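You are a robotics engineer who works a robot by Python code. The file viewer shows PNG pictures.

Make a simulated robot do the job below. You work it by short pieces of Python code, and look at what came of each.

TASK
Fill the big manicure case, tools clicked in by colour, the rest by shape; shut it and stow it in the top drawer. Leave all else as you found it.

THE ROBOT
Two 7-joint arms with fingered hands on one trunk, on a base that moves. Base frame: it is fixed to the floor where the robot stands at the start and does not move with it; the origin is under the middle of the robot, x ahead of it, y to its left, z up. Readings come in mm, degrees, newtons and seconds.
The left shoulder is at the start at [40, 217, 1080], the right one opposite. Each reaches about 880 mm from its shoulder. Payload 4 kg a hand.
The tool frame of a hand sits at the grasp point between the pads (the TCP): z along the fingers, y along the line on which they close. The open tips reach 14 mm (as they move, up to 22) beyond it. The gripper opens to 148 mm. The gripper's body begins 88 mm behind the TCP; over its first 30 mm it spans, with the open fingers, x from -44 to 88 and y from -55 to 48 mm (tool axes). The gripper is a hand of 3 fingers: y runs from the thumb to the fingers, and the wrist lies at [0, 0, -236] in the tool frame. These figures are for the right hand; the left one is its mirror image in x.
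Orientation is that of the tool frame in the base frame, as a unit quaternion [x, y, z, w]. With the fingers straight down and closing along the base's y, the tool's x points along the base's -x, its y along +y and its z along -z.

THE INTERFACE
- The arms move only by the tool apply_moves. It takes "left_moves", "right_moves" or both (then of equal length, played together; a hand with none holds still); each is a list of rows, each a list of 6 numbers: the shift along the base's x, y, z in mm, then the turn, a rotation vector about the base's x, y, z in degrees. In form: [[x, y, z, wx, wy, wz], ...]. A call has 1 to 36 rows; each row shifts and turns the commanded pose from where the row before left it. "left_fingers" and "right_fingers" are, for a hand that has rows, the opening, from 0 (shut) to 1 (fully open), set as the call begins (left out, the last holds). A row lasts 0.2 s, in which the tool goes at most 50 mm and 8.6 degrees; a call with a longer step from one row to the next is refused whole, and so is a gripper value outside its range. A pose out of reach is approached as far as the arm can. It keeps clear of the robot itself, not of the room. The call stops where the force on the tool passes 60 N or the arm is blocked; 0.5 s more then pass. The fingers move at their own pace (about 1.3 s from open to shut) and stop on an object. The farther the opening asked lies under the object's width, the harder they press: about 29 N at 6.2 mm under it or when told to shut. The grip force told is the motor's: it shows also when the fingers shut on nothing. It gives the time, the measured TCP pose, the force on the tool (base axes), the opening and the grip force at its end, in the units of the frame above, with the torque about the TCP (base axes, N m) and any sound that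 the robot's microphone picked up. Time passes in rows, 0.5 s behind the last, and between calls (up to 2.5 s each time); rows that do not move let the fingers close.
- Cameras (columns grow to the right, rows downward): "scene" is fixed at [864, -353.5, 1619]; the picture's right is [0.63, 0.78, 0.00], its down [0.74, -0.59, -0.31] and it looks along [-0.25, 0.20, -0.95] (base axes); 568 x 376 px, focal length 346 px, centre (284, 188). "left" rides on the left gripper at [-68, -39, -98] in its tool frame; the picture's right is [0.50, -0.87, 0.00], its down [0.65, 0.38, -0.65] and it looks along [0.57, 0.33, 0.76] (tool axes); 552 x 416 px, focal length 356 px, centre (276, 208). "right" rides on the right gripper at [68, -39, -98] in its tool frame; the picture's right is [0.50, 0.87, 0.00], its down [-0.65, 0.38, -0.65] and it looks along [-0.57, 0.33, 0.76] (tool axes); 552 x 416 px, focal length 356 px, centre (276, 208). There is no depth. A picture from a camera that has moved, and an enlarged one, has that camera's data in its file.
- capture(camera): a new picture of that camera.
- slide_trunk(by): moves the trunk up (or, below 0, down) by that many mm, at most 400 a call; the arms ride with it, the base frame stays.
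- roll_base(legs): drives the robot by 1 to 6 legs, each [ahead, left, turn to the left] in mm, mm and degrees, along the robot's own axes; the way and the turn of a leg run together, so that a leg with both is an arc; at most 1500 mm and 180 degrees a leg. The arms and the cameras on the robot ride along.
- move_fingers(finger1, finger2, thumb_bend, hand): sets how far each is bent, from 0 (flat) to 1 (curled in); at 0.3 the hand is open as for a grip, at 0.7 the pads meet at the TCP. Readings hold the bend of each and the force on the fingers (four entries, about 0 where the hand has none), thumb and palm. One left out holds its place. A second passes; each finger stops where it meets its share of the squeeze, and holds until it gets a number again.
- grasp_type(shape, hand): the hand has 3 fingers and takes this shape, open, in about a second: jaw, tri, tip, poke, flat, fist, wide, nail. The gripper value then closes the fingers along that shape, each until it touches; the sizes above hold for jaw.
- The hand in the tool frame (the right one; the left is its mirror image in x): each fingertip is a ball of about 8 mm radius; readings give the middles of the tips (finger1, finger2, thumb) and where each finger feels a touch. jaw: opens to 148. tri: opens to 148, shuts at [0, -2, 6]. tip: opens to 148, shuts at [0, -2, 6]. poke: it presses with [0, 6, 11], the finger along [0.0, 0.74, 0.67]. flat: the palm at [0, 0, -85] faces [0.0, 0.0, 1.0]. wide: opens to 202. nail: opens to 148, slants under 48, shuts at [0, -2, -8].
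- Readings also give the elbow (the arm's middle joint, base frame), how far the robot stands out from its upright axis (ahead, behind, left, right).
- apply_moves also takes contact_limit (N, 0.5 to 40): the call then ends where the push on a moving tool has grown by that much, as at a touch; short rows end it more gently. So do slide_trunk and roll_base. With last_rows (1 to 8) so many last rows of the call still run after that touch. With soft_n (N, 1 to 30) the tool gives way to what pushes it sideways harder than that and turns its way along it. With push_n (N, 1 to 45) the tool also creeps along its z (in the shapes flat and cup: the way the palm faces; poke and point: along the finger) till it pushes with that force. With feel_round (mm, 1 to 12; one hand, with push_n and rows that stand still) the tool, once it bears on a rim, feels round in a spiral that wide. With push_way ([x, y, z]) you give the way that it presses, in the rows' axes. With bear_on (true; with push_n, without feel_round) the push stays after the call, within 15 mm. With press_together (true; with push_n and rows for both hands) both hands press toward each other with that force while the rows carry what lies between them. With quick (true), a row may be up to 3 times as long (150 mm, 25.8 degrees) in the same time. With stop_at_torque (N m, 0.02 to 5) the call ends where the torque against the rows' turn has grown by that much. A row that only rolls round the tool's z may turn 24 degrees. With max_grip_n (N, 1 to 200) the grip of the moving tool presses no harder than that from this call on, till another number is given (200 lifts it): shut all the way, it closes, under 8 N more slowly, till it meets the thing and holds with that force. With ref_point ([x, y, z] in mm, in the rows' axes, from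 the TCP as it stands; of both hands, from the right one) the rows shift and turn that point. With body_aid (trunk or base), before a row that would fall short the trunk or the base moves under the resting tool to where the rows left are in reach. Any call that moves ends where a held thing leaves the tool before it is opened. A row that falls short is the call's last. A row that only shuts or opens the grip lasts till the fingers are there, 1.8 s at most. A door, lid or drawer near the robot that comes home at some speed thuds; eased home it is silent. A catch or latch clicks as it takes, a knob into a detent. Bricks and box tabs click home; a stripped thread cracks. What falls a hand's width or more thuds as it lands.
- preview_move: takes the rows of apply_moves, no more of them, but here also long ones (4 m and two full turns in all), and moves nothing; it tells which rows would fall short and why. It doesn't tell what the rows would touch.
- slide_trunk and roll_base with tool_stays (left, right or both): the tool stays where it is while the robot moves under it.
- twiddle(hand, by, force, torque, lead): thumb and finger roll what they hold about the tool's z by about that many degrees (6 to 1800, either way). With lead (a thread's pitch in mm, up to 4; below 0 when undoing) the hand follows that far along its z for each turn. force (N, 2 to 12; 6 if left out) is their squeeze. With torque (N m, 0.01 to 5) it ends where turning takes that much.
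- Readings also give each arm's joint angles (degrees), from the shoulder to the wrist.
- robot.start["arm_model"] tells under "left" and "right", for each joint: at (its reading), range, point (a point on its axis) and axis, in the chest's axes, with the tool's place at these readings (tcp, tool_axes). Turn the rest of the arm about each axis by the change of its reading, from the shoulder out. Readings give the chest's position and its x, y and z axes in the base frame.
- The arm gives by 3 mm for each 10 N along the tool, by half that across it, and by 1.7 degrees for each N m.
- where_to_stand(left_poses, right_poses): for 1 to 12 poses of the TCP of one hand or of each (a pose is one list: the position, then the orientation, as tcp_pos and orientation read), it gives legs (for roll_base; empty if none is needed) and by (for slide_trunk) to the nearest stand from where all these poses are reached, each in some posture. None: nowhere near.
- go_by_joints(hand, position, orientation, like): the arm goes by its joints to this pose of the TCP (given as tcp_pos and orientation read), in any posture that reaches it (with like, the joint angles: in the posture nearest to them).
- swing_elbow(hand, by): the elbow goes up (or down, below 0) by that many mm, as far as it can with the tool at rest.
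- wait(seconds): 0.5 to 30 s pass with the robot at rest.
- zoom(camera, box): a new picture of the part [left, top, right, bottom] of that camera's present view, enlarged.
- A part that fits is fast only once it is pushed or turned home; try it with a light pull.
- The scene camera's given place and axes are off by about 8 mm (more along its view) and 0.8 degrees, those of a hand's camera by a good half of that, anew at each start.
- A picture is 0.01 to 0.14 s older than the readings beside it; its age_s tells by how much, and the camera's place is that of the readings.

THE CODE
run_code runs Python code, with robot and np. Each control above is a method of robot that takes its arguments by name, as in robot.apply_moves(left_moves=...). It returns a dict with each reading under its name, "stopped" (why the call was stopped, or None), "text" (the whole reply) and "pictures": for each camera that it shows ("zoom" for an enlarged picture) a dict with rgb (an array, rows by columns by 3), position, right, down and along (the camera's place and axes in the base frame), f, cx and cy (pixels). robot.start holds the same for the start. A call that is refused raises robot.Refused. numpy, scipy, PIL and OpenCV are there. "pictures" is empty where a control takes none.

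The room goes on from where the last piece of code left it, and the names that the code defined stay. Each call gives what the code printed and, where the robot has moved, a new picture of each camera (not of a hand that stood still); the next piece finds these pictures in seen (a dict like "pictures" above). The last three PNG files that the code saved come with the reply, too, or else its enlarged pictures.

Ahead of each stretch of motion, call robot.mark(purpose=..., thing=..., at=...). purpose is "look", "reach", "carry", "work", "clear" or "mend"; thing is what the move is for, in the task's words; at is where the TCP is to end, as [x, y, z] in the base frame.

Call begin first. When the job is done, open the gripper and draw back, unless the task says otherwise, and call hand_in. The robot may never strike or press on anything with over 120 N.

Request:
begin()

```text
The code runs in /workdir/runs/start0.
time_s: 0.0
left_tcp_pos: [449.1, 47.0, 962.1]
left_orientation: [0.0, 1.0, 0.0, 0.001]
left_contact_force: [0.4, 0.2, 0.4]
left_moment: [-0.01, -0.01, 0.01]
left_finger_gap: 147.7
left_grip_force: 0.1
left_shape: jaw
left_bend: [0.3, 0.3, 0.3]
left_finger forces: [0.1, 0.2, 0.0, 0.1, 0.0, 0.1]
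left_fingertips: [[-70.2, 40.7, 5.8], [71.3, 40.9, 5.7], [0.1, -82.0, 5.9]]
left_joint angles: [105.2, 20.8, -88.1, 102.4, -112.9, 115.1, -45.8]
left_elbow: [377.2, 319.5, 1175.5]
right_tcp_pos: [377.2, -249.3, 952.3]
right_orientation: [0.0, 1.0, 0.001, -0.001]
right_contact_force: [-0.1, -0.4, 0.4]
right_moment: [-0.01, -0.02, 0.02]
right_finger_gap: 148.1
right_grip_force: 0.0
right_shape: jaw
right_bend: [0.3, 0.3, 0.3]
right_finger forces: [0.1, 0.1, 0.0, 0.0, 0.0, 0.0]
right_fingertips: [[70.9, 41.2, 6.4], [-70.5, 41.8, 6.6], [0.3, -82.3, 6.0]]
right_joint angles: [92.8, 54.2, -69.7, 126.6, -126.1, 136.0, 113.8]
right_elbow: [279.0, -495.2, 1103.4]
trunk travel left (down, up): [-250.0, 256.0]
robot x, y, heading: [-0.7, 1.5, 0.1]
stands out: [544.0, 276.0, 373.0, 569.0]
chest position: [5.7, -2.1, 1079.6]
chest axes: [[1.0, 0.0, -0.0044], [0.0, 1.0, 0.001], [0.0044, -0.001, 1.0]]
at 0 s; pictures: scene, right, left
```

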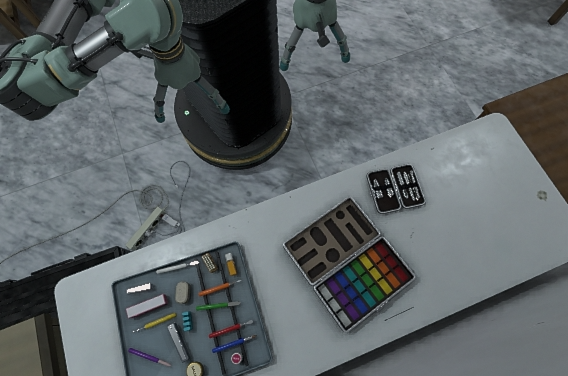

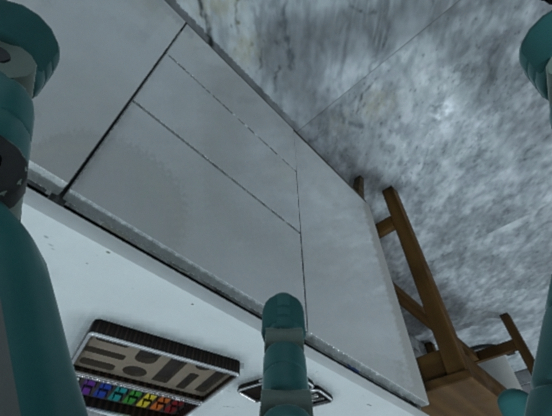

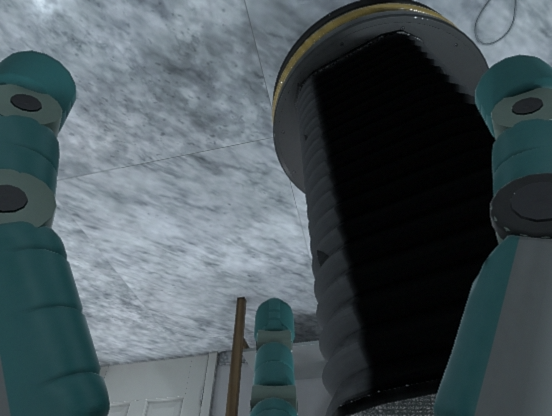

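```python
from PIL import Image
import json
print(robot.start.keys())
for k,v in robot.start['pictures'].items():
    print(k,{a:b for a,b in v.items() if a!='rgb'})
def save(p,name,scale=1):
    im=Image.fromarray(np.asarray(p['rgb']).astype(np.uint8))
    if scale!=1: im=im.resize((int(im.width*scale),int(im.height*scale)),Image.LANCZOS)
    im.save(name)
z1=robot.zoom(camera='scene',box=[100,230,290,376])
print(z1['text'])
z2=robot.zoom(camera='scene',box=[270,185,430,340])
z3=robot.zoom(camera='scene',box=[350,150,450,225])
for n,z in (('z1',z1),('z2',z2),('z3',z3)):
    p=z['pictures']['zoom']; print(p['rgb'].shape,{a:b for a,b in p.items() if a!='rgb'}); save(p,n+'.png')
print(json.dumps(robot.start['arm_model'],default=lambda o:np.asarray(o).tolist()))
```

```text
dict_keys(['stopped', 'text', 'time_s', 'left_tcp_pos', 'left_orientation', 'left_contact_force', 'left_moment', 'left_finger_gap', 'left_grip_force', 'left_shape', 'left_bend', 'left_finger forces', 'left_fingertips', 'left_joint angles', 'left_elbow', 'right_tcp_pos', 'right_orientation', 'right_contact_force', 'right_moment', 'right_finger_gap', 'right_grip_force', 'right_shape', 'right_bend', 'right_finger forces', 'right_fingertips', 'right_joint angles', 'right_elbow', 'trunk travel left (down, up)', 'robot x, y, heading', 'stands out', 'chest position', 'chest axes', 'pictures', 'arm_model'])
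scene {'position': array([ 864. , -353.5, 1619. ]), 'right': array([0.6258, 0.78  , 0.    ]), 'down': array([ 0.7404, -0.594 , -0.3144]), 'along': array([-0.2453,  0.1968, -0.9493]), 'f': 345.6, 'cx': 284.0, 'cy': 188.0, 'age_s': 0.022}
right {'position': array([ 309.2, -288.1, 1049.4]), 'right': array([-0.5   ,  0.866 ,  0.0027]), 'down': array([0.6561, 0.3768, 0.6539]), 'along': array([ 0.5653,  0.3287, -0.7565]), 'f': 356.5, 'cx': 276.0, 'cy': 208.0, 'age_s': 0.026}
left {'position': array([ 517.5,    8.7, 1060.1]), 'right': array([-0.4997, -0.8663,  0.    ]), 'down': array([-0.6549,  0.3778,  0.6545]), 'along': array([-0.5669,  0.327 , -0.7561]), 'f': 356.5, 'cx': 276.0, 'cy': 208.0, 'age_s': 0.046}
2.58 times; it has an f, cx and cy of its own
(376, 568, 3) {'position': array([ 864. , -353.5, 1619. ]), 'right': array([0.6258, 0.78  , 0.    ]), 'down': array([ 0.7404, -0.594 , -0.3144]), 'along': array([-0.2453,  0.1968, -0.9493]), 'f': 890.0, 'cx': 513.2, 'cy': -108.2, 'age_s': 0.022}
(376, 568, 3) {'position': array([ 864. , -353.5, 1619. ]), 'right': array([0.6258, 0.78  , 0.    ]), 'down': array([ 0.7404, -0.594 , -0.3144]), 'along': array([-0.2453,  0.1968, -0.9493]), 'f': 838.3, 'cx': 123.9, 'cy': 7.3, 'age_s': 0.022}
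(376, 568, 3) {'position': array([ 864. , -353.5, 1619. ]), 'right': array([0.6258, 0.78  , 0.    ]), 'down': array([ 0.7404, -0.594 , -0.3144]), 'along': array([-0.2453,  0.1968, -0.9493]), 'f': 1732.5, 'cx': -297.5, 'cy': 190.5, 'age_s': 0.022}
{"left": {"at": [105.21, 20.82, -88.14, 102.45, -112.91, 115.1, -45.8], "range": [[-66.0, 170.0], [-23.0, 147.0], [-147.0, 147.0], [2.0, 144.0], [-164.0, 164.0], [-164.0, 164.0], [-172.0, 172.0]], "point": [[35.3, 147.5, 0.8], [35.3, 217.7, 0.8], [134.0, 256.6, 28.0], [374.3, 319.5, 95.4], [414.7, 236.0, 109.8], [439.5, 49.2, 123.1], [440.0, 49.2, 68.1]], "axis": [[0.0, -1.0, 0.001], [-0.2666, 0.001, 0.9638], [-0.9009, -0.3557, -0.2488], [0.2775, -0.0312, -0.9602], [-0.1318, 0.9888, -0.0703], [0.5996, 0.6216, 0.5041], [-0.008, 0.0013, 1.0]], "slides": [false, false, false, false, false, false, false], "tcp": [441.4, 48.9, -112.6], "tool_axes": [[-1.0, -0.0003, -0.008], [-0.0002, 1.0, -0.0013], [0.008, -0.0013, -1.0]]}, "right": {"at": [92.76, 54.16, -69.72, 126.59, -126.09, 136.05, 113.82], "range": [[-66.0, 170.0], [-23.0, 147.0], [-147.0, 147.0], [2.0, 144.0], [-164.0, 164.0], [-164.0, 164.0], [-172.0, 172.0]], "point": [[35.3, -145.3, 1.1], [35.3, -215.5, 1.2], [99.3, -304.3, 4.7], [271.1, -495.0, 24.3], [320.4, -422.5, 57.8], [367.0, -247.9, 112.7], [367.4, -247.9, 57.7]], "axis": [[0.0, -1.0, 0.001], [0.0526, -0.001, -0.9986], [0.5847, -0.8106, 0.0316], [-0.3299, -0.202, 0.9222], [0.2465, 0.9245, 0.2907], [-0.3461, 0.7916, -0.5036], [0.0076, -0.001, -1.0]], "slides": [false, false, false, false, false, false, false], "tcp": [368.8, -248.1, -122.9], "tool_axes": [[-1.0, -0.0003, -0.0076], [-0.0003, 1.0, -0.001], [0.0076, -0.001, -1.0]]}}
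at 0 s; pictures: z1.png, z2.png, z3.png
```

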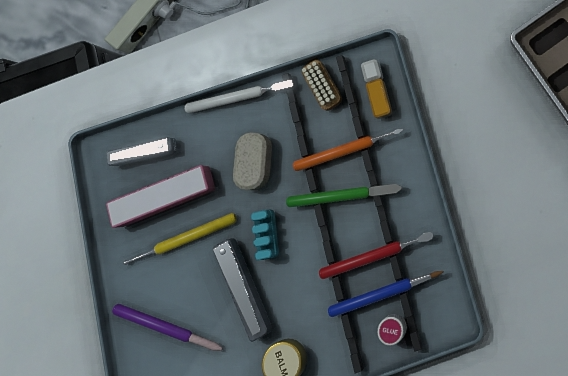

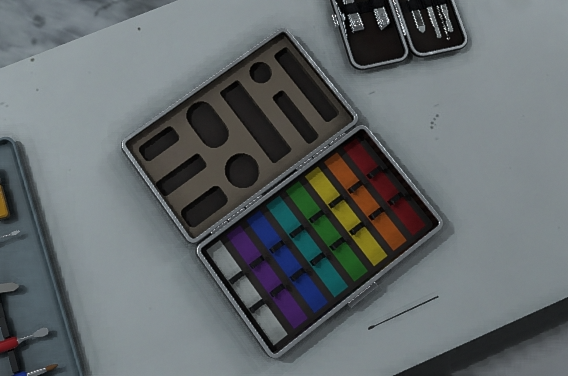

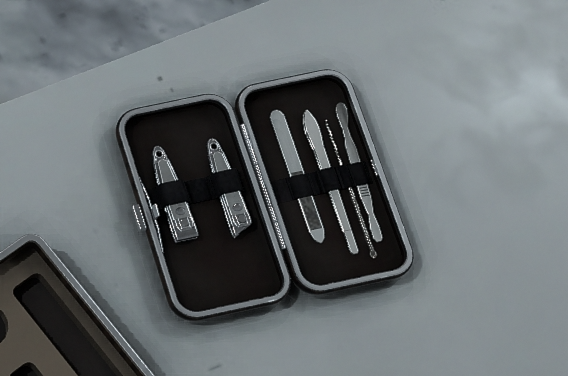

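```python
def Z(cam,box,name,scale=1):
    z=robot.zoom(camera=cam,box=box); p=z['pictures']['zoom']; save(p,name,scale); return p
pa=Z('scene',[275,190,385,290],'a.png',2)
pb=Z('scene',[310,230,420,335],'b.png',2)
pc=Z('scene',[170,240,270,320],'c.png',2)
```

```text
at 0 s; pictures: a.png, b.png, c.png
```

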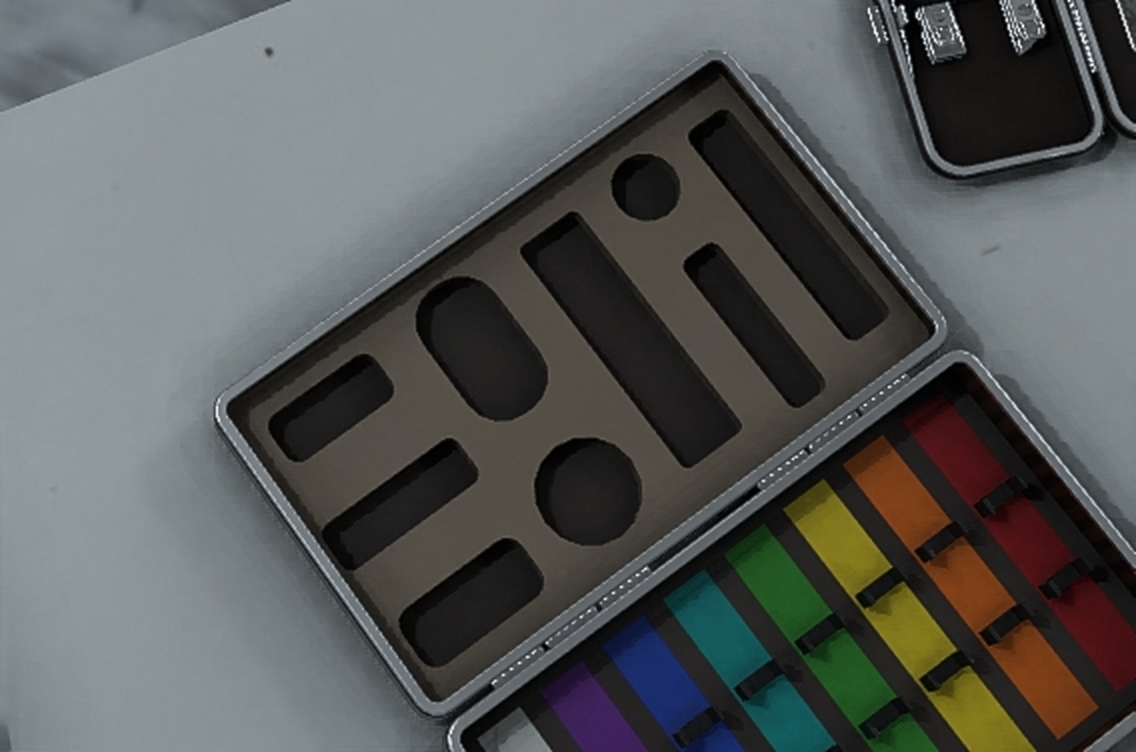

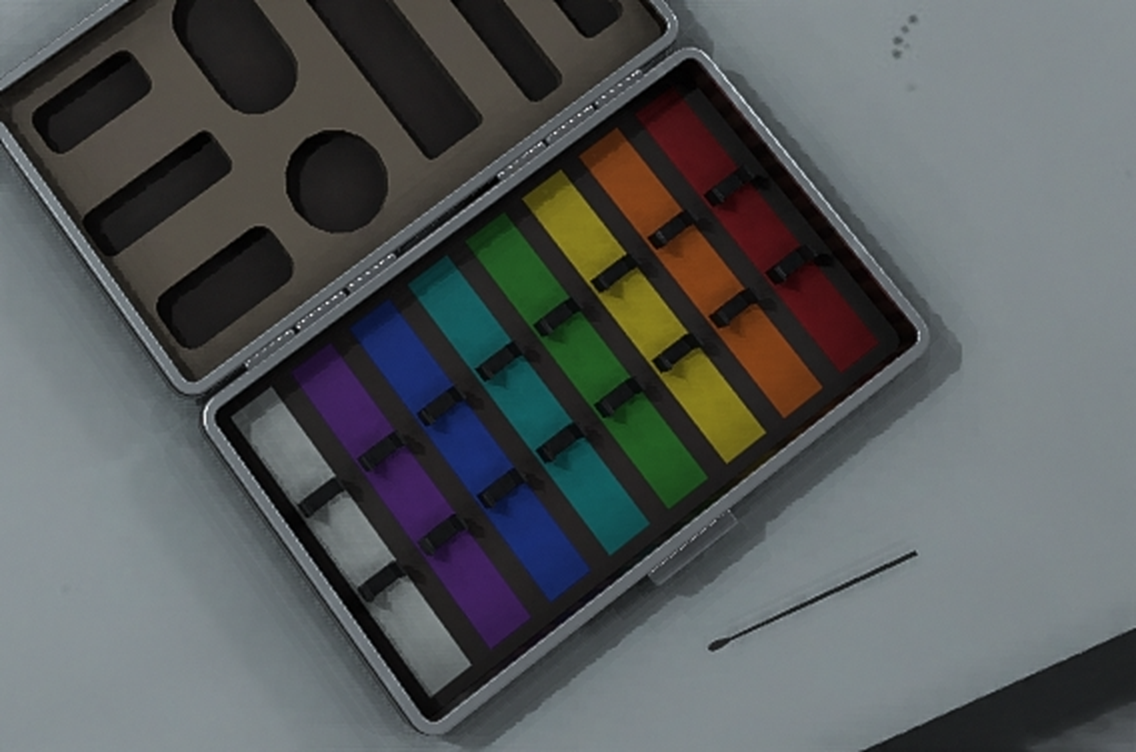

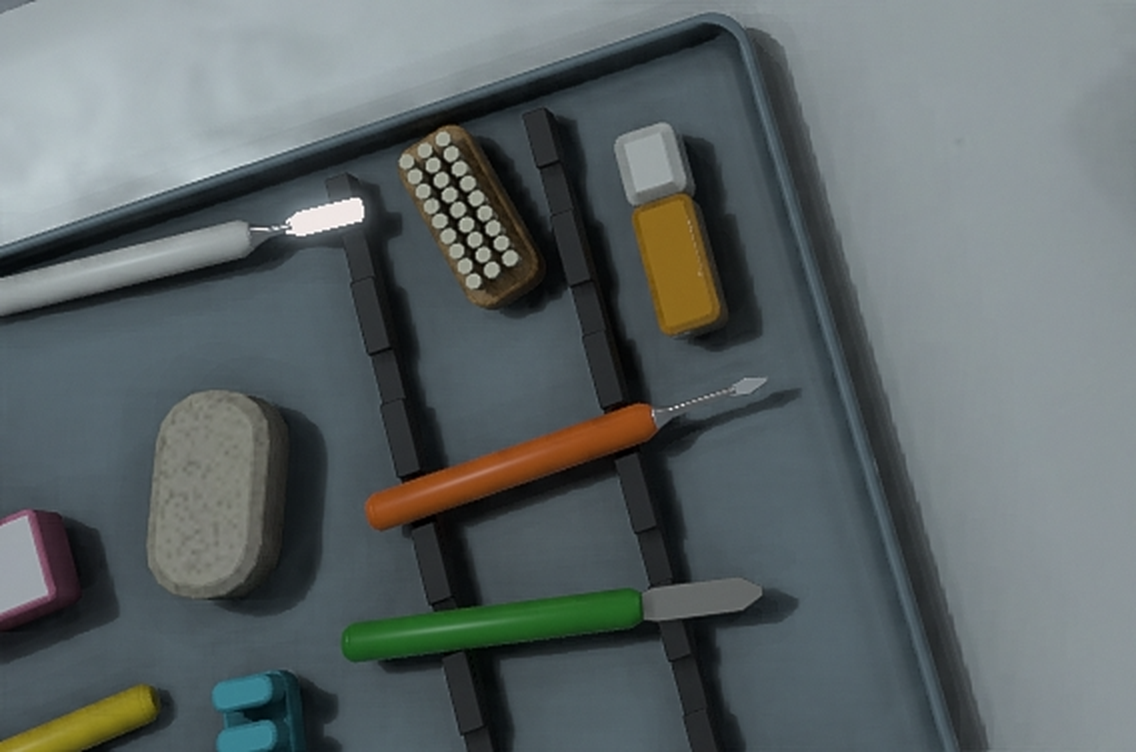

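```python
pa=Z('scene',[105,265,205,345],'a.png',2)
pb=Z('scene',[105,310,205,376],'b.png',2)
pc=Z('scene',[175,310,280,376],'c.png',2)
```

```text
at 0 s; pictures: a.png, b.png, c.png
```

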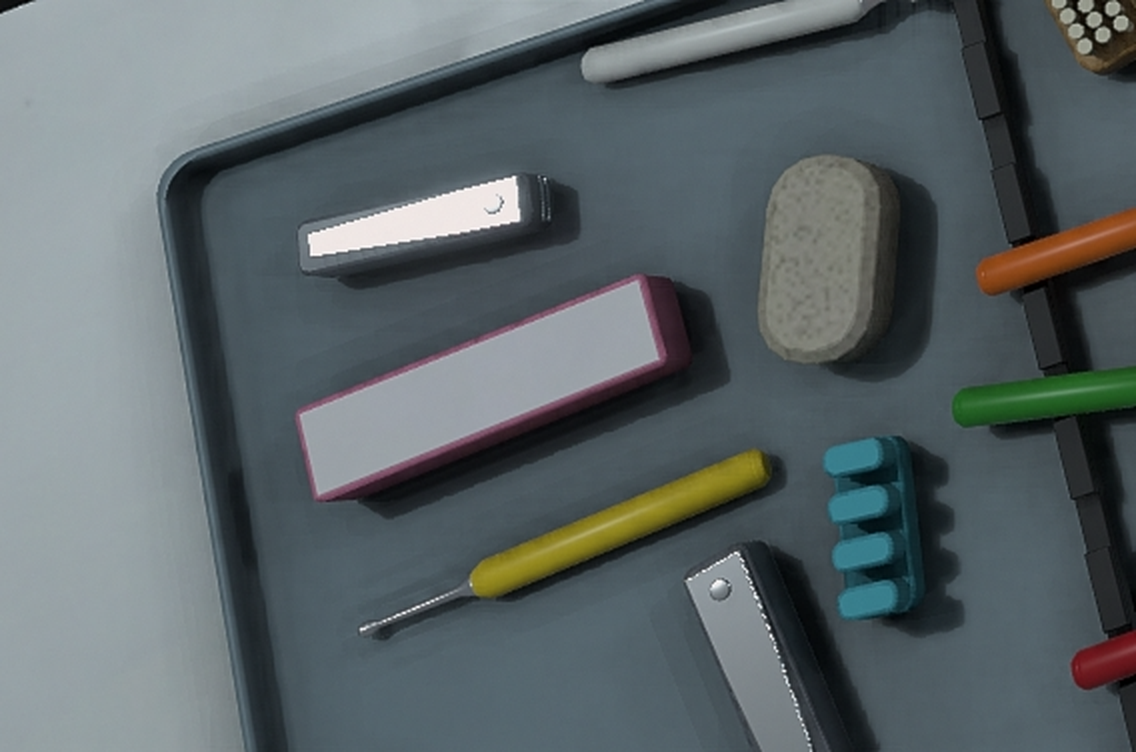

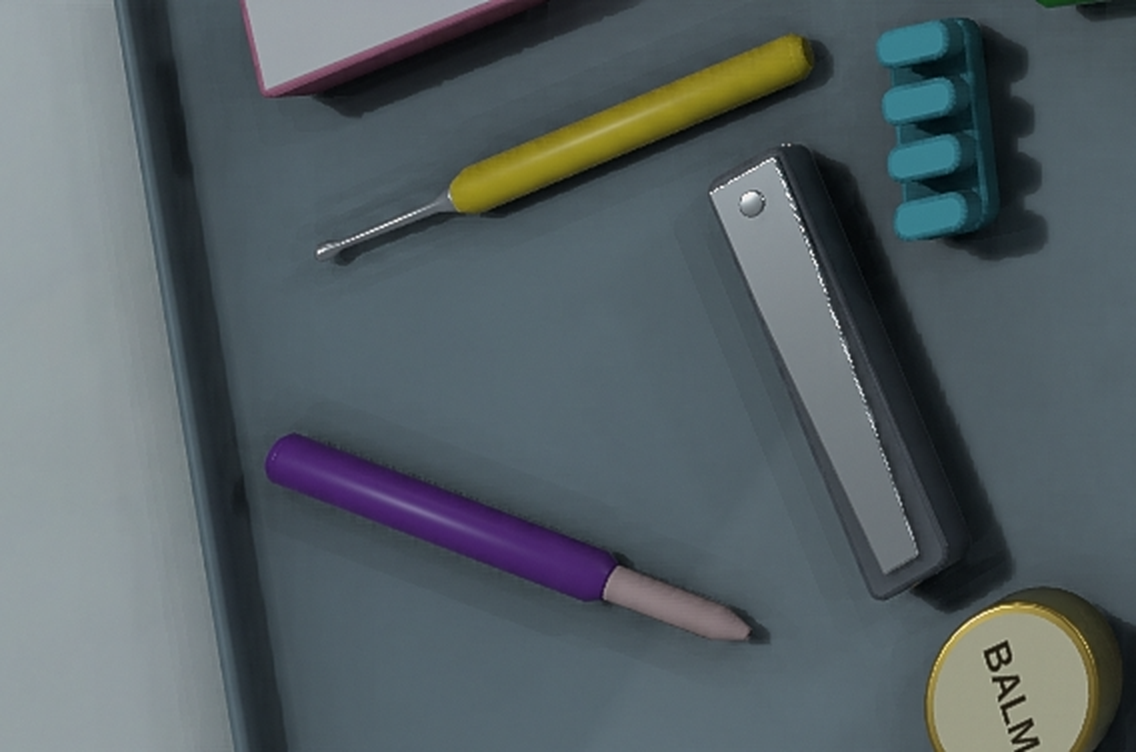

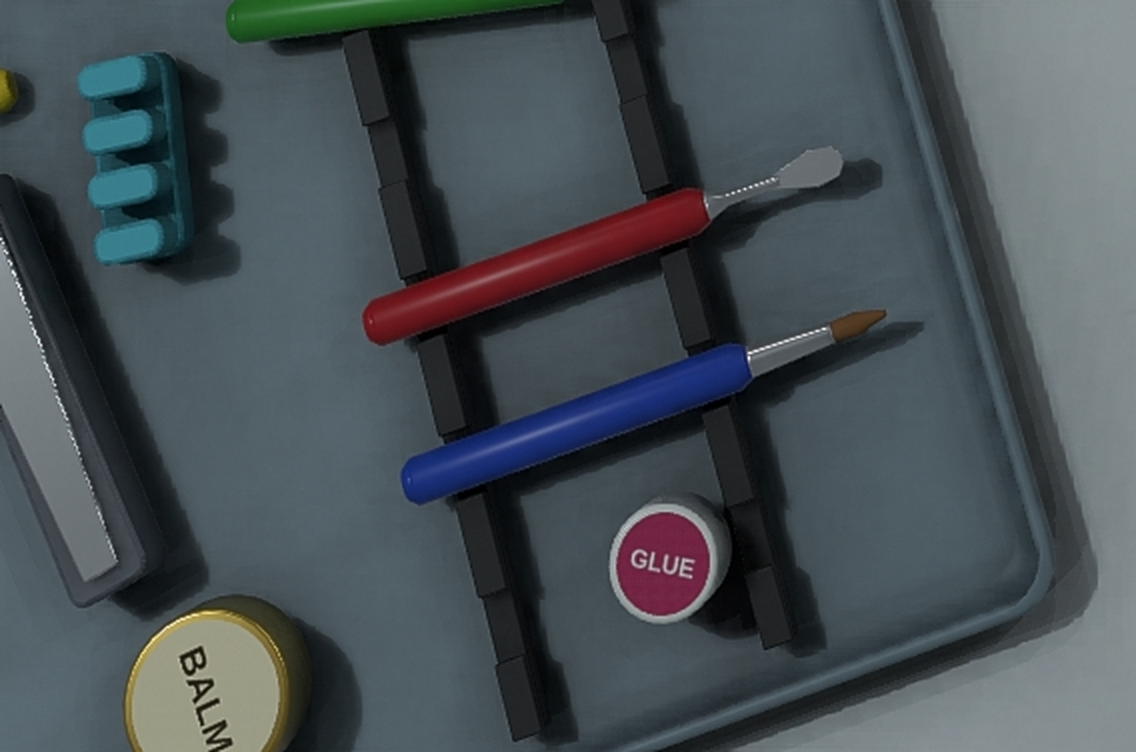

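```python
save(robot.capture(camera='right')['pictures']['right'],'a.png',2)
pb=Z('right',[60,300,340,416],'b.png',2)
save(robot.capture(camera='scene')['pictures']['scene'],'c.png',2.5)
```

```text
at 0 s; pictures: a.png, b.png, c.png
```

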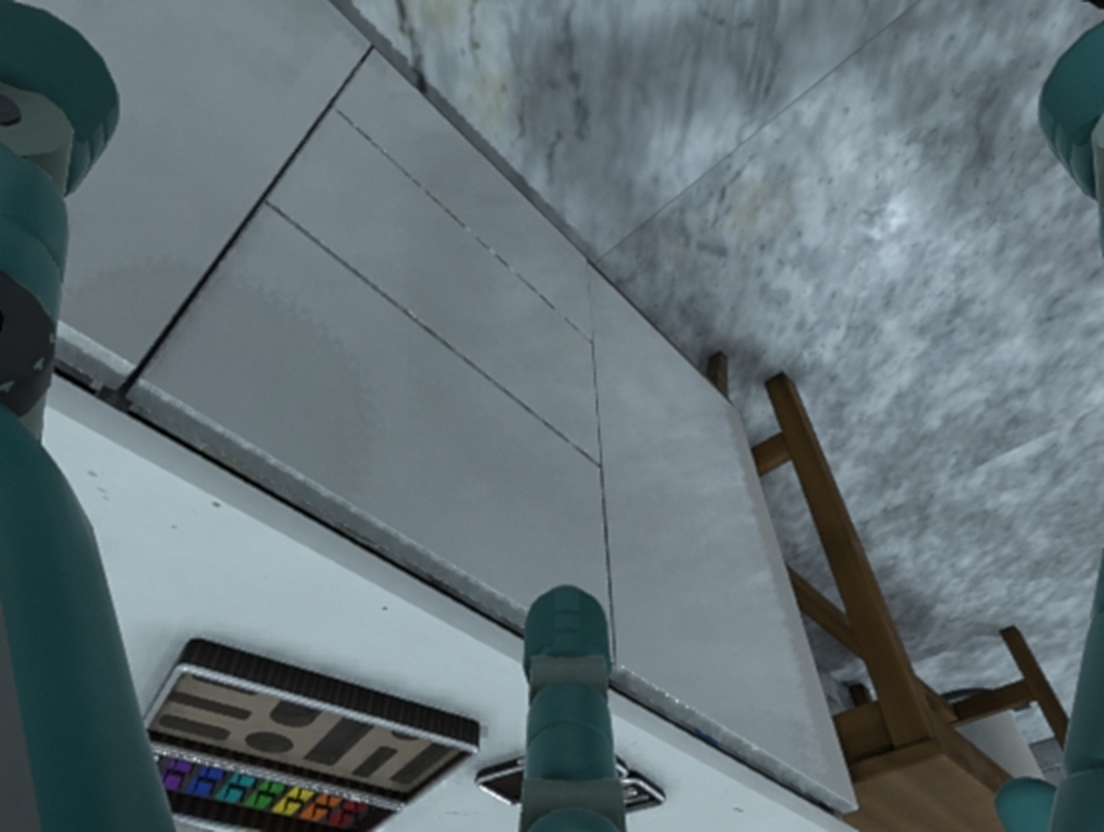

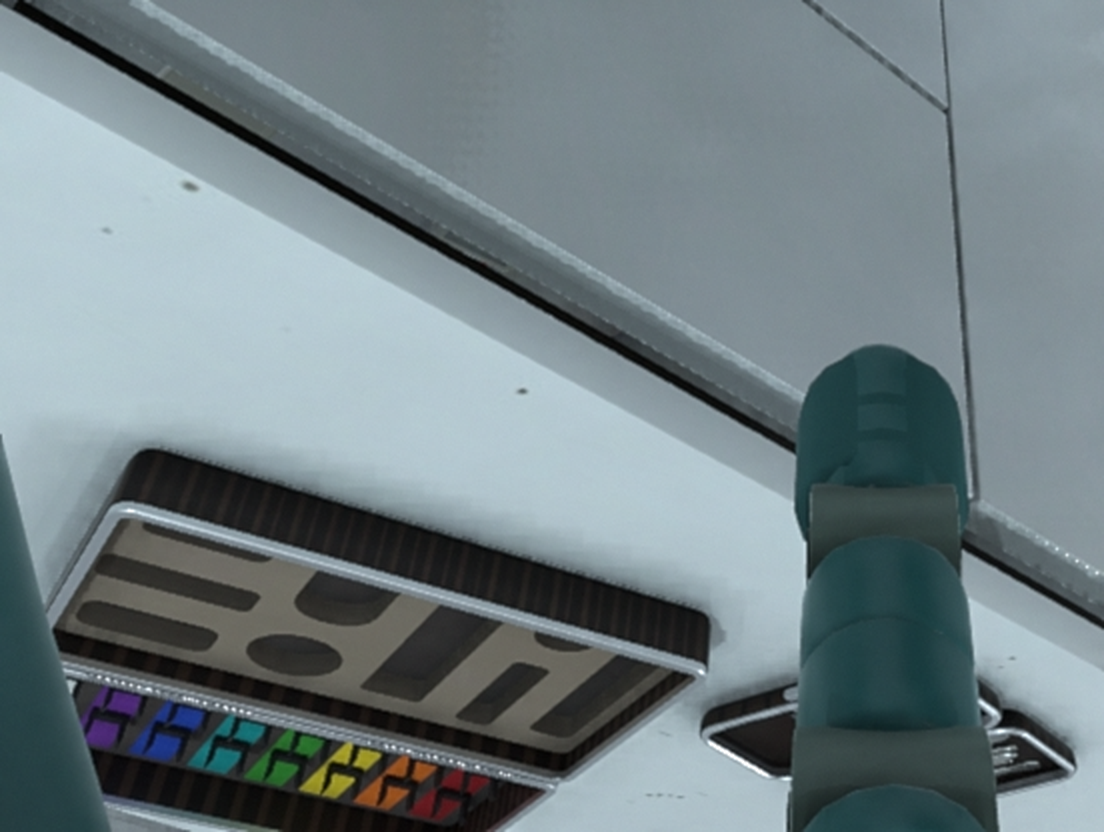

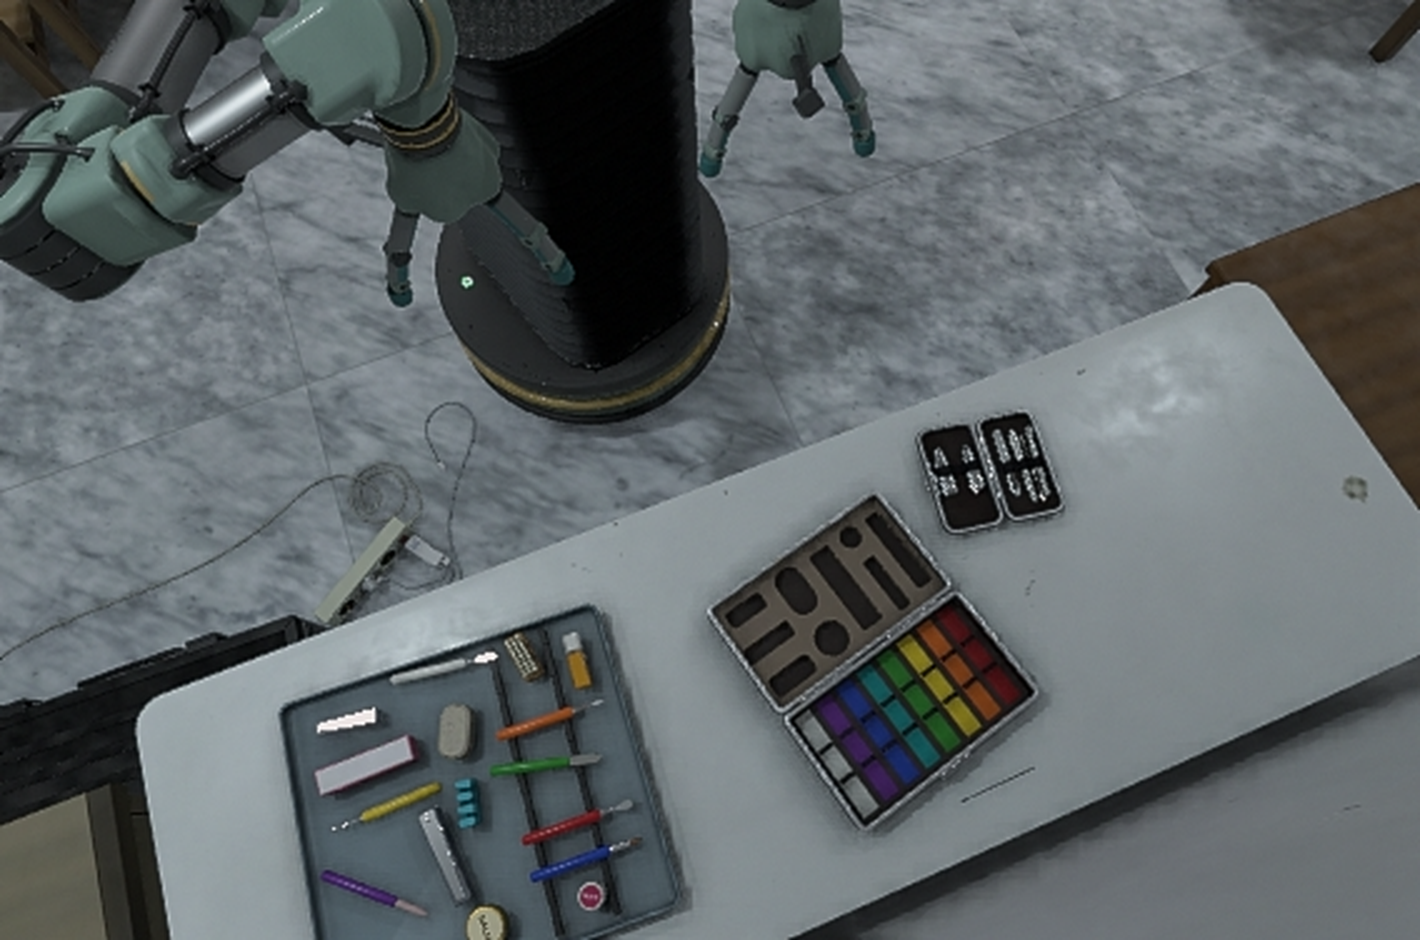

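```python
from scipy.spatial.transform import Rotation as Rot
import cv2
np.set_printoptions(precision=1,suppress=True,linewidth=160)
def ray(p,u,v):
    d=np.array(p['along'])+np.array(p['right'])*(u-p['cx'])/p['f']+np.array(p['down'])*(v-p['cy'])/p['f']
    return np.array(p['position'],float),d/np.linalg.norm(d)
def onz(p,u,v,z):
    o,d=ray(p,u,v); return o+d*(z-o[2])/d[2]
def proj(p,X):
    d=np.asarray(X,float)-np.array(p['position']); zc=d@np.array(p['along'])
    return np.stack([p['cx']+p['f']*(d@np.array(p['right']))/zc,p['cy']+p['f']*(d@np.array(p['down']))/zc],-1)
def tri(*rs):
    A=np.zeros((3,3));b=np.zeros(3)
    for o,d in rs:
        M=np.eye(3)-np.outer(d,d);A+=M;b+=M@o
    X=np.linalg.solve(A,b)
    return X,[float(np.linalg.norm(np.cross(X-o,d))) for o,d in rs]
S0=robot.start['pictures']['scene'];R0=robot.start['pictures']['right']
zs=robot.zoom(camera='scene',box=[275,190,385,290])['pictures']['zoom']
zr=robot.zoom(camera='right',box=[60,300,340,416])['pictures']['zoom']
for nm,a,b in [('speck',(269,51),(521,391)),('corner L',(220,408),(120,510)),('corner R',(718,54),(703,672)),('hinge R',(943,330),(560,776)),('balm pocket',(588,491),(294,655))]:
    print(nm,tri(ray(zs,a[0]/2,a[1]/2),ray(zr,b[0]/2,b[1]/2)))
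print('speck2',tri(ray(S0,616/2.5,524/2.5),ray(zr,190/2,186/2)))
```

```text
speck (array([ 680.1, -188.1,  799.3]), [2.246503198515845, 2.2465031985157204])
corner L (array([ 764.3, -278.8,  823.6]), [4.386695606707853, 4.386695606707775])
corner R (array([775.8, -79.4, 823. ]), [0.12176872104891756, 0.12176872104898043])
hinge R (array([885.7, -87.3, 824.2]), [1.8933399707232172, 1.8933399707231569])
balm pocket (array([ 853.9, -204.5,  815.2]), [2.91646770014604, 2.9164677001460904])
speck2 (array([ 637.4, -295.1,  798.1]), [4.9895349358610686, 4.989534935861164])
at 0 s; pictures: 014_zoom.png, 015_zoom.png
```

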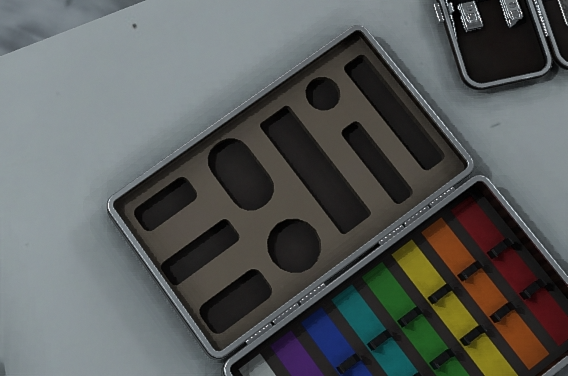

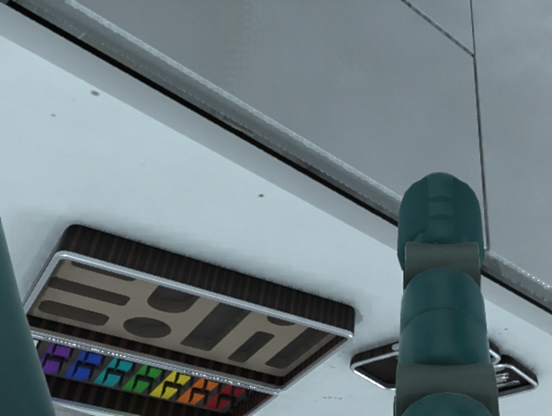

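```python
def ortho(p,z,x0,x1,y0,y1,s=1.0,grid=50,name=None):
    # picture: up=+x, left=+y
    H=int((x1-x0)*s);W=int((y1-y0)*s)
    yy=y1-(np.arange(W)+.5)/s; xx=x1-(np.arange(H)+.5)/s
    X=np.stack(np.broadcast_arrays(xx[:,None],yy[None,:],z),-1).astype(float)
    uv=proj(p,X).astype(np.float32)-0.5
    im=cv2.remap(np.ascontiguousarray(p['rgb']).astype(np.uint8),uv[...,0],uv[...,1],cv2.INTER_CUBIC)
    if grid:
        ov=im.copy()
        for x in np.arange(np.ceil(x0/grid)*grid,x1,grid):
            r=int((x1-x)*s);cv2.line(ov,(0,r),(W,r),(255,255,0),1)
        for y in np.arange(np.ceil(y0/grid)*grid,y1,grid):
            c=int((y1-y)*s);cv2.line(ov,(c,0),(c,H),(255,255,0),1)
        im=cv2.addWeighted(im,.75,ov,.25,0)
        for x in np.arange(np.ceil(x0/grid)*grid,x1,grid):
            cv2.putText(im,str(int(x)),(2,int((x1-x)*s)-2),0,.4,(255,255,0),1)
        for y in np.arange(np.ceil(y0/grid)*grid,y1,grid):
            cv2.putText(im,str(int(y)),(int((y1-y)*s)+2,12),0,.4,(255,255,0),1)
    if name: Image.fromarray(im).save(name)
    return im
ortho(S0,800,200,1300,-950,500,1.0,100,'a.png')
for nm,uv in dict(fl=(1240,283),fr=(135,715),b1=(795,938),b2=(1418,660)).items(): print(nm,onz(S0,uv[0]/2.5,uv[1]/2.5,799))
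```

```text
fl [843.8 394.5 799. ]
fr [ 507.2 -741.   799. ]
b1 [1023.2 -388.8  799. ]
b2 [1210.5  214.4  799. ]
at 0 s; pictures: a.png
```

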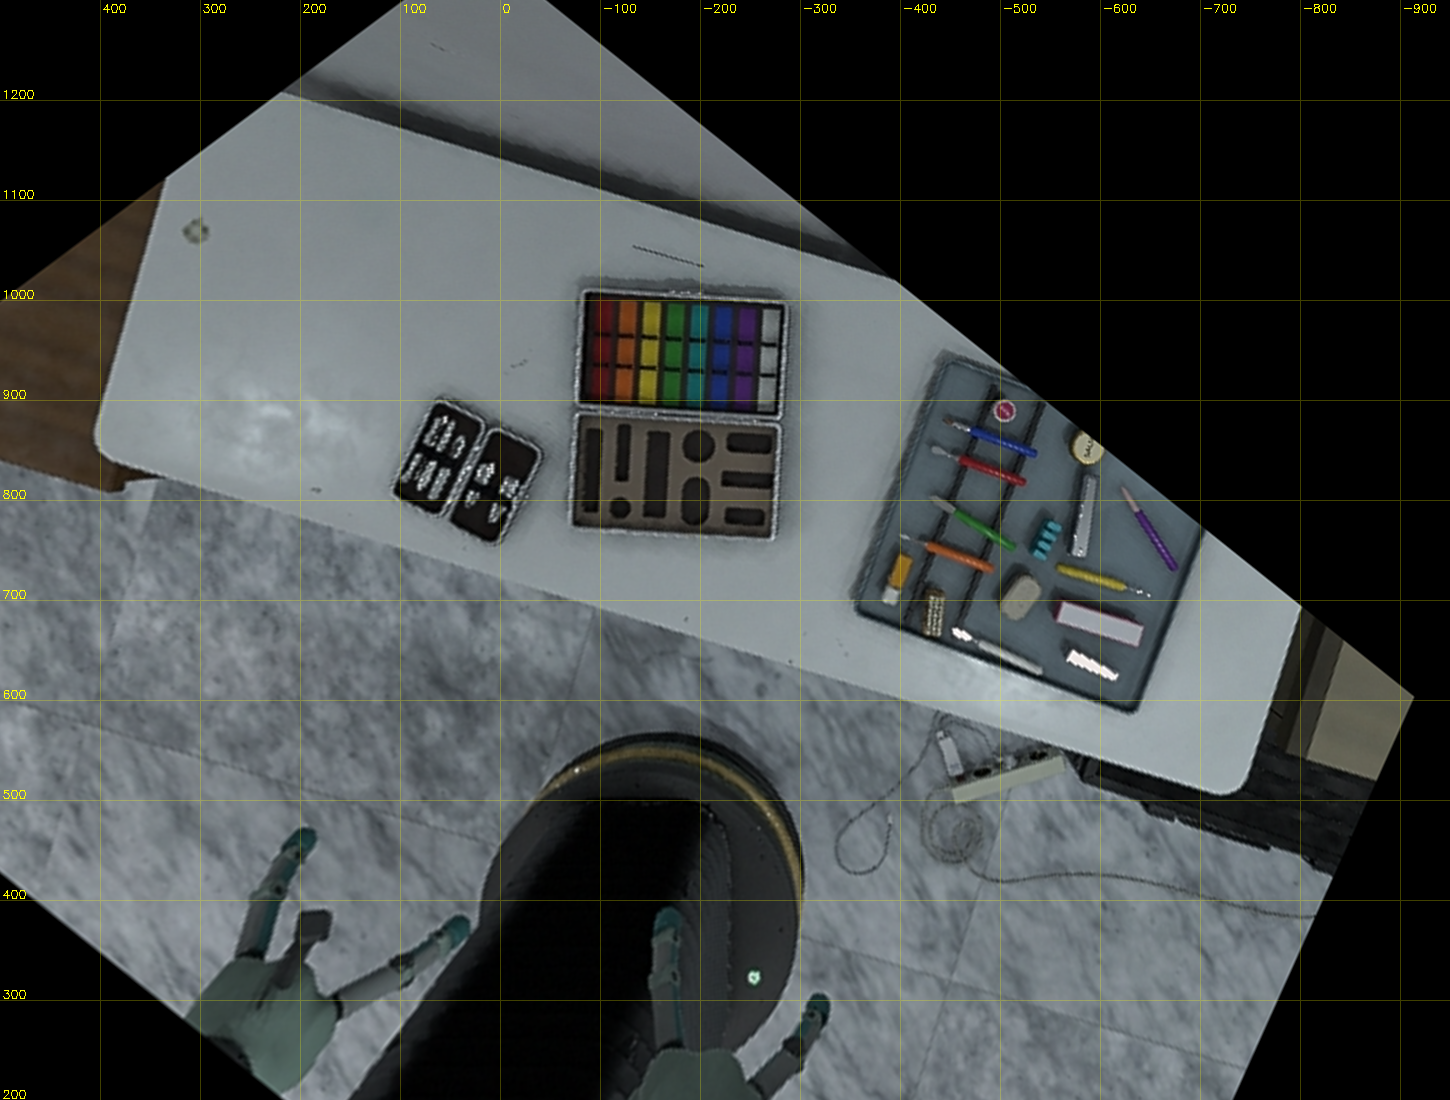

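```python
pa=Z('right',[15,150,115,230],'a.png',2)
pb=Z('right',[290,310,440,416],'b.png',2)
ortho(S0,0,-400,700,-1300,500,.7,100,'c.png');
```

```text
at 0 s; pictures: a.png, b.png, c.png
```

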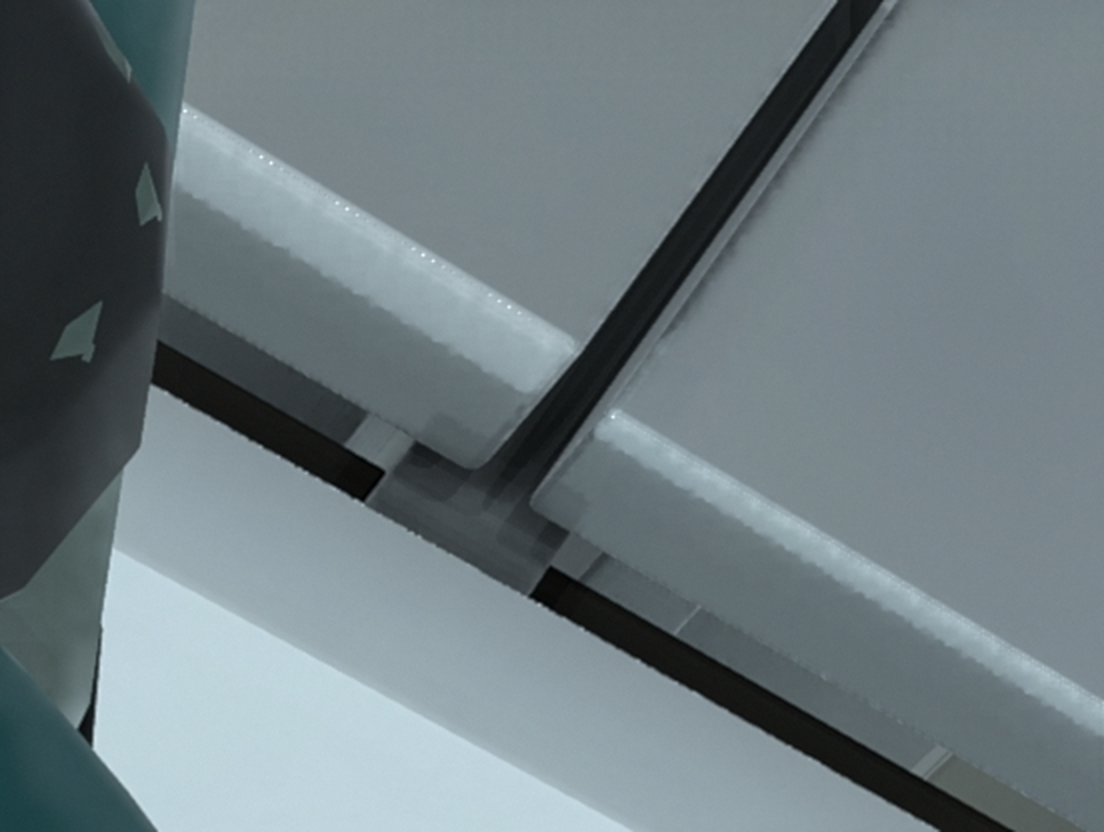

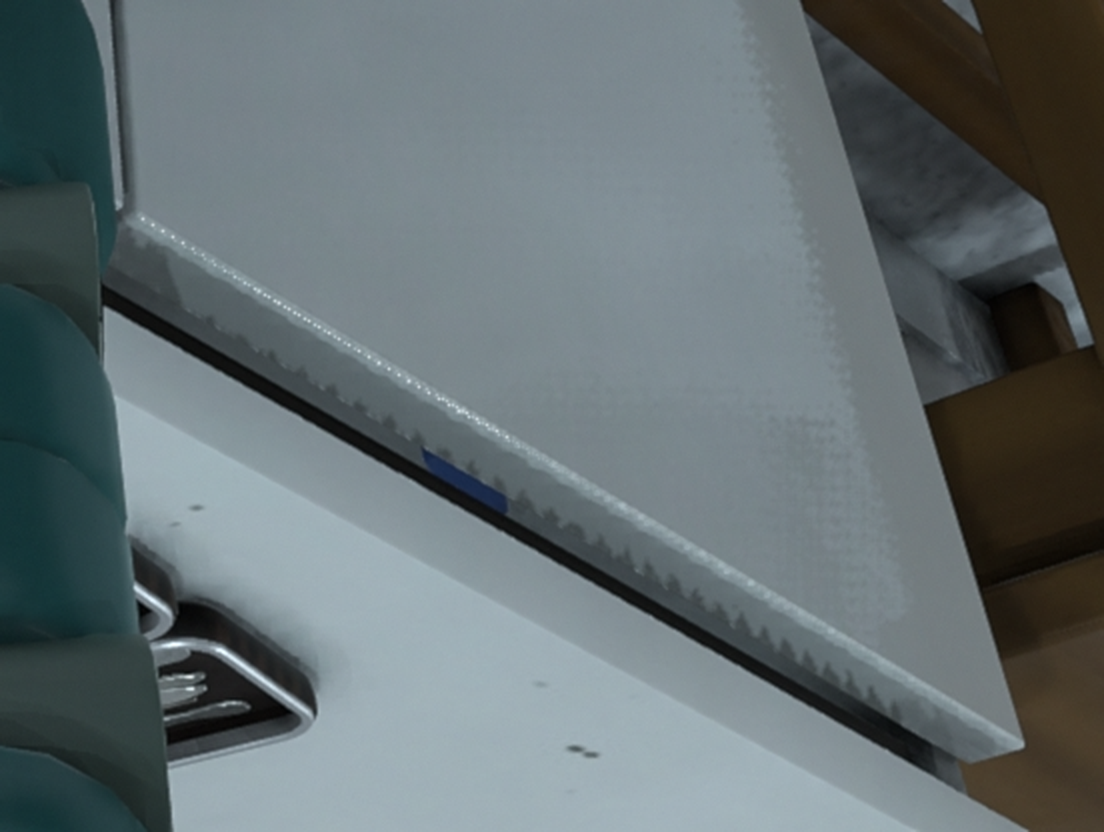

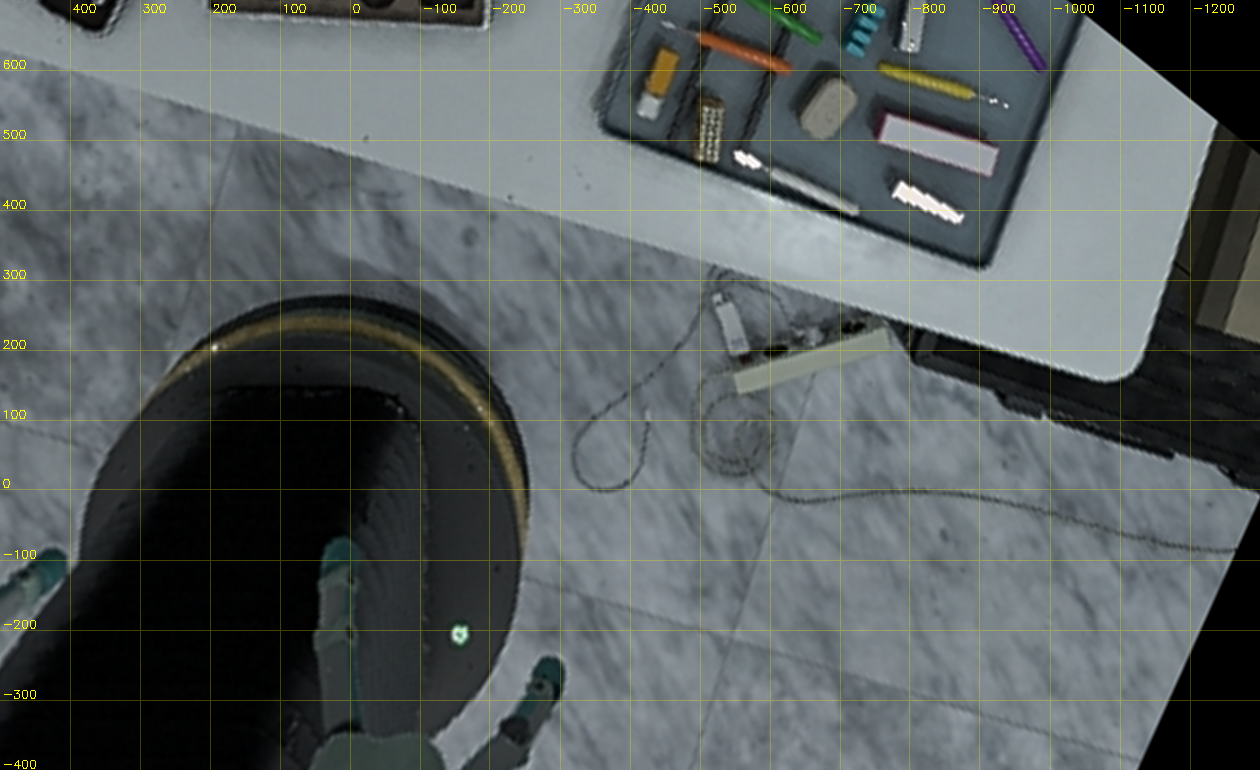

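```python
def Rdown(yaw):
    # fingers down; yaw=0: tool y along base +y
    return Rot.from_euler('z',yaw,degrees=True)*Rot.from_quat([0,1,0,0])
def pose(p,yaw): return list(map(float,p))+Rdown(yaw).as_quat().tolist()
P=[pose([960,-100,815],0),pose([945,-270,815],0),pose([830,-90,815],0),pose([785,-245,815],90),pose([890,-505,810],0),pose([850,-590,810],0),pose([770,-655,810],30),pose([635,-590,810],70),pose([640,-515,810],70),pose([720,-400,810],-15),pose([840,-650,810],0),pose([960,-100,900],0)]
print(robot.where_to_stand(right_poses=P)['text'])
AM=robot.start['arm_model']
def fk(hand,q):
    m=AM[hand];Rr=np.eye(3);t=np.zeros(3);pts=[]
    for i in range(7):
        a=np.array(m['axis'][i]);c=np.array(m['point'][i])
        pts.append(Rr@c+t)
        Ri=Rot.from_rotvec(a/np.linalg.norm(a)*np.radians(q[i]-m['at'][i])).as_matrix()
        t=t+Rr@(c-Ri@c);Rr=Rr@Ri
    return Rr@np.array(m['tcp'])+t,Rr@np.array(m['tool_axes']).T,pts
from scipy.optimize import least_squares
def ik(hand,p,Rm,q0,w=0.02):
    lo,hi=np.array(AM[hand]['range']).T
    def f(q):
        a,b,_=fk(hand,q)
        return np.r_[a-p,300*Rot.from_matrix(b@Rm.T).as_rotvec(),w*(q-q0)]
    r=least_squares(f,np.clip(q0,lo+1,hi-1),bounds=(lo,hi))
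    return r.x,np.linalg.norm(r.fun[:6])
q0=np.array(AM['right']['at'])
for b in ([380,-30,0,1080],[380,-60,0,1100],[370,-80,-5,1100]):
    print(b)
    Rb=Rot.from_euler('z',b[2],degrees=True).as_matrix()
    for p in P:
        pc=Rb.T@(np.array(p[:3])-[b[0],b[1],b[3]])-[5.7,0,0]
        q,e=ik('right',pc,Rb.T@Rot.from_quat(p[3:]).as_matrix(),q0)
        print(p[:3],q,round(e,1))
```

```text
legs: [[375.0, -75.0, 0.0], [0.0, 0.0, 15.0]]
by: 0.0
[380, -30, 0, 1080]
[960.0, -100.0, 815.0] [  81.4   15.   -80.3   71.6 -138.6  116.   106.8] 0.0
[945.0, -270.0, 815.0] [  80.4   37.3  -79.5   82.7 -136.1  114.9   96.4] 0.0
[830.0, -90.0, 815.0] [  76.6   22.4  -78.   106.5 -143.2  124.2  128.5] 0.0
[785.0, -245.0, 815.0] [  84.5   49.5  -89.4  123.5 -129.3  108.1   39.4] 0.0
[890.0, -505.0, 810.0] [  78.6   62.2  -79.3   79.  -130.3  109.3   71.2] 0.0
[850.0, -590.0, 810.0] [  78.    70.1  -79.6   74.3 -127.7  107.1   59.8] 0.0
[770.0, -655.0, 810.0] [  77.8   82.7  -82.8   78.4 -122.5  102.7   23.6] 0.0
[635.0, -590.0, 810.0] [  77.6  104.4  -88.1  114.  -120.1   95.6    0.9] 0.0
[640.0, -515.0, 810.0] [  77.   101.1  -87.1  127.1 -123.3   96.9   16.9] 0.0
[720.0, -400.0, 810.0] [  71.8   78.1  -77.2  129.4 -130.1  107.4  121.7] 0.0
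[840.0, -650.0, 810.0] [  78.6   70.4  -80.    62.2 -126.8  106.5   47.8] 0.0
[960.0, -100.0, 900.0] [  90.6   14.9  -80.6   70.9 -135.2  123.4  103.1] 0.0
[380, -60, 0, 1100]
[960.0, -100.0, 815.0] [  79.6   10.7  -80.5   67.9 -139.7  114.   108.5] 0.0
[945.0, -270.0, 815.0] [  78.1   33.9  -79.3   82.4 -137.4  113.4  100.1] 0.0
[830.0, -90.0, 815.0] [  74.6   17.9  -79.1  103.1 -145.3  122.8  130.3] 0.0
[785.0, -245.0, 815.0] [  82.4   44.6  -90.7  122.8 -131.3  106.4   44.5] 0.0
[890.0, -505.0, 810.0] [  75.6   60.7  -78.5   82.9 -130.8  107.1   77.5] 0.0
[850.0, -590.0, 810.0] [  74.6   69.6  -78.8   79.8 -127.2  104.1   67.1] 0.0
[770.0, -655.0, 810.0] [  75.    82.9  -83.4   84.8 -121.    98.2   31.9] 0.0
[635.0, -590.0, 810.0] [  76.3  103.2  -90.9  119.2 -121.2   91.     9.6] 0.0
[640.0, -515.0, 810.0] [  74.9   98.4  -89.5  131.4 -125.7   93.1   26. ] 0.0
[720.0, -400.0, 810.0] [  67.4   73.6  -76.1  131.5 -133.8  107.3  128.1] 0.0
[840.0, -650.0, 810.0] [  74.9   71.   -79.    69.5 -125.6  103.1   56. ] 0.0
[960.0, -100.0, 900.0] [  88.6   10.8  -80.5   68.3 -136.3  121.5  105.3] 0.0
[370, -80, -5, 1100]
[960.0, -100.0, 815.0] [  81.    -1.6  -81.6   52.9 -138.5  111.6  102.5] 0.0
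[945.0, -270.0, 815.0] [  79.7   22.7  -80.8   72.7 -137.3  112.7   97.1] 0.0
[830.0, -90.0, 815.0] [  76.1    8.6  -80.7   93.8 -144.6  121.   126.7] 0.0
[785.0, -245.0, 815.0] [  83.4   34.6  -91.5  115.7 -130.6  106.2   42.7] 0.0
[890.0, -505.0, 810.0] [  77.7   50.1  -79.7   77.5 -132.4  108.5   77. ] 0.0
[850.0, -590.0, 810.0] [  76.8   59.5  -79.5   76.2 -129.9  106.4   67.5] 0.0
[770.0, -655.0, 810.0] [  76.4   73.4  -82.5   83.6 -124.7  101.6   33.6] 0.0
[635.0, -590.0, 810.0] [  75.3   93.   -87.5  119.4 -123.8   94.9   13.4] 0.0
[640.0, -515.0, 810.0] [  75.3   87.   -87.2  130.4 -128.1   97.9   29.1] 0.0
[720.0, -400.0, 810.0] [  67.6   61.9  -73.8  127.4 -138.   114.3  125.9] 0.0
[840.0, -650.0, 810.0] [  77.2   61.2  -79.7   66.7 -128.4  105.3   56.8] 0.0
[960.0, -100.0, 900.0] [  89.8   -1.4  -81.6   53.5 -135.5  119.3   99.2] 0.0
at 0 s; pictures: scene
```

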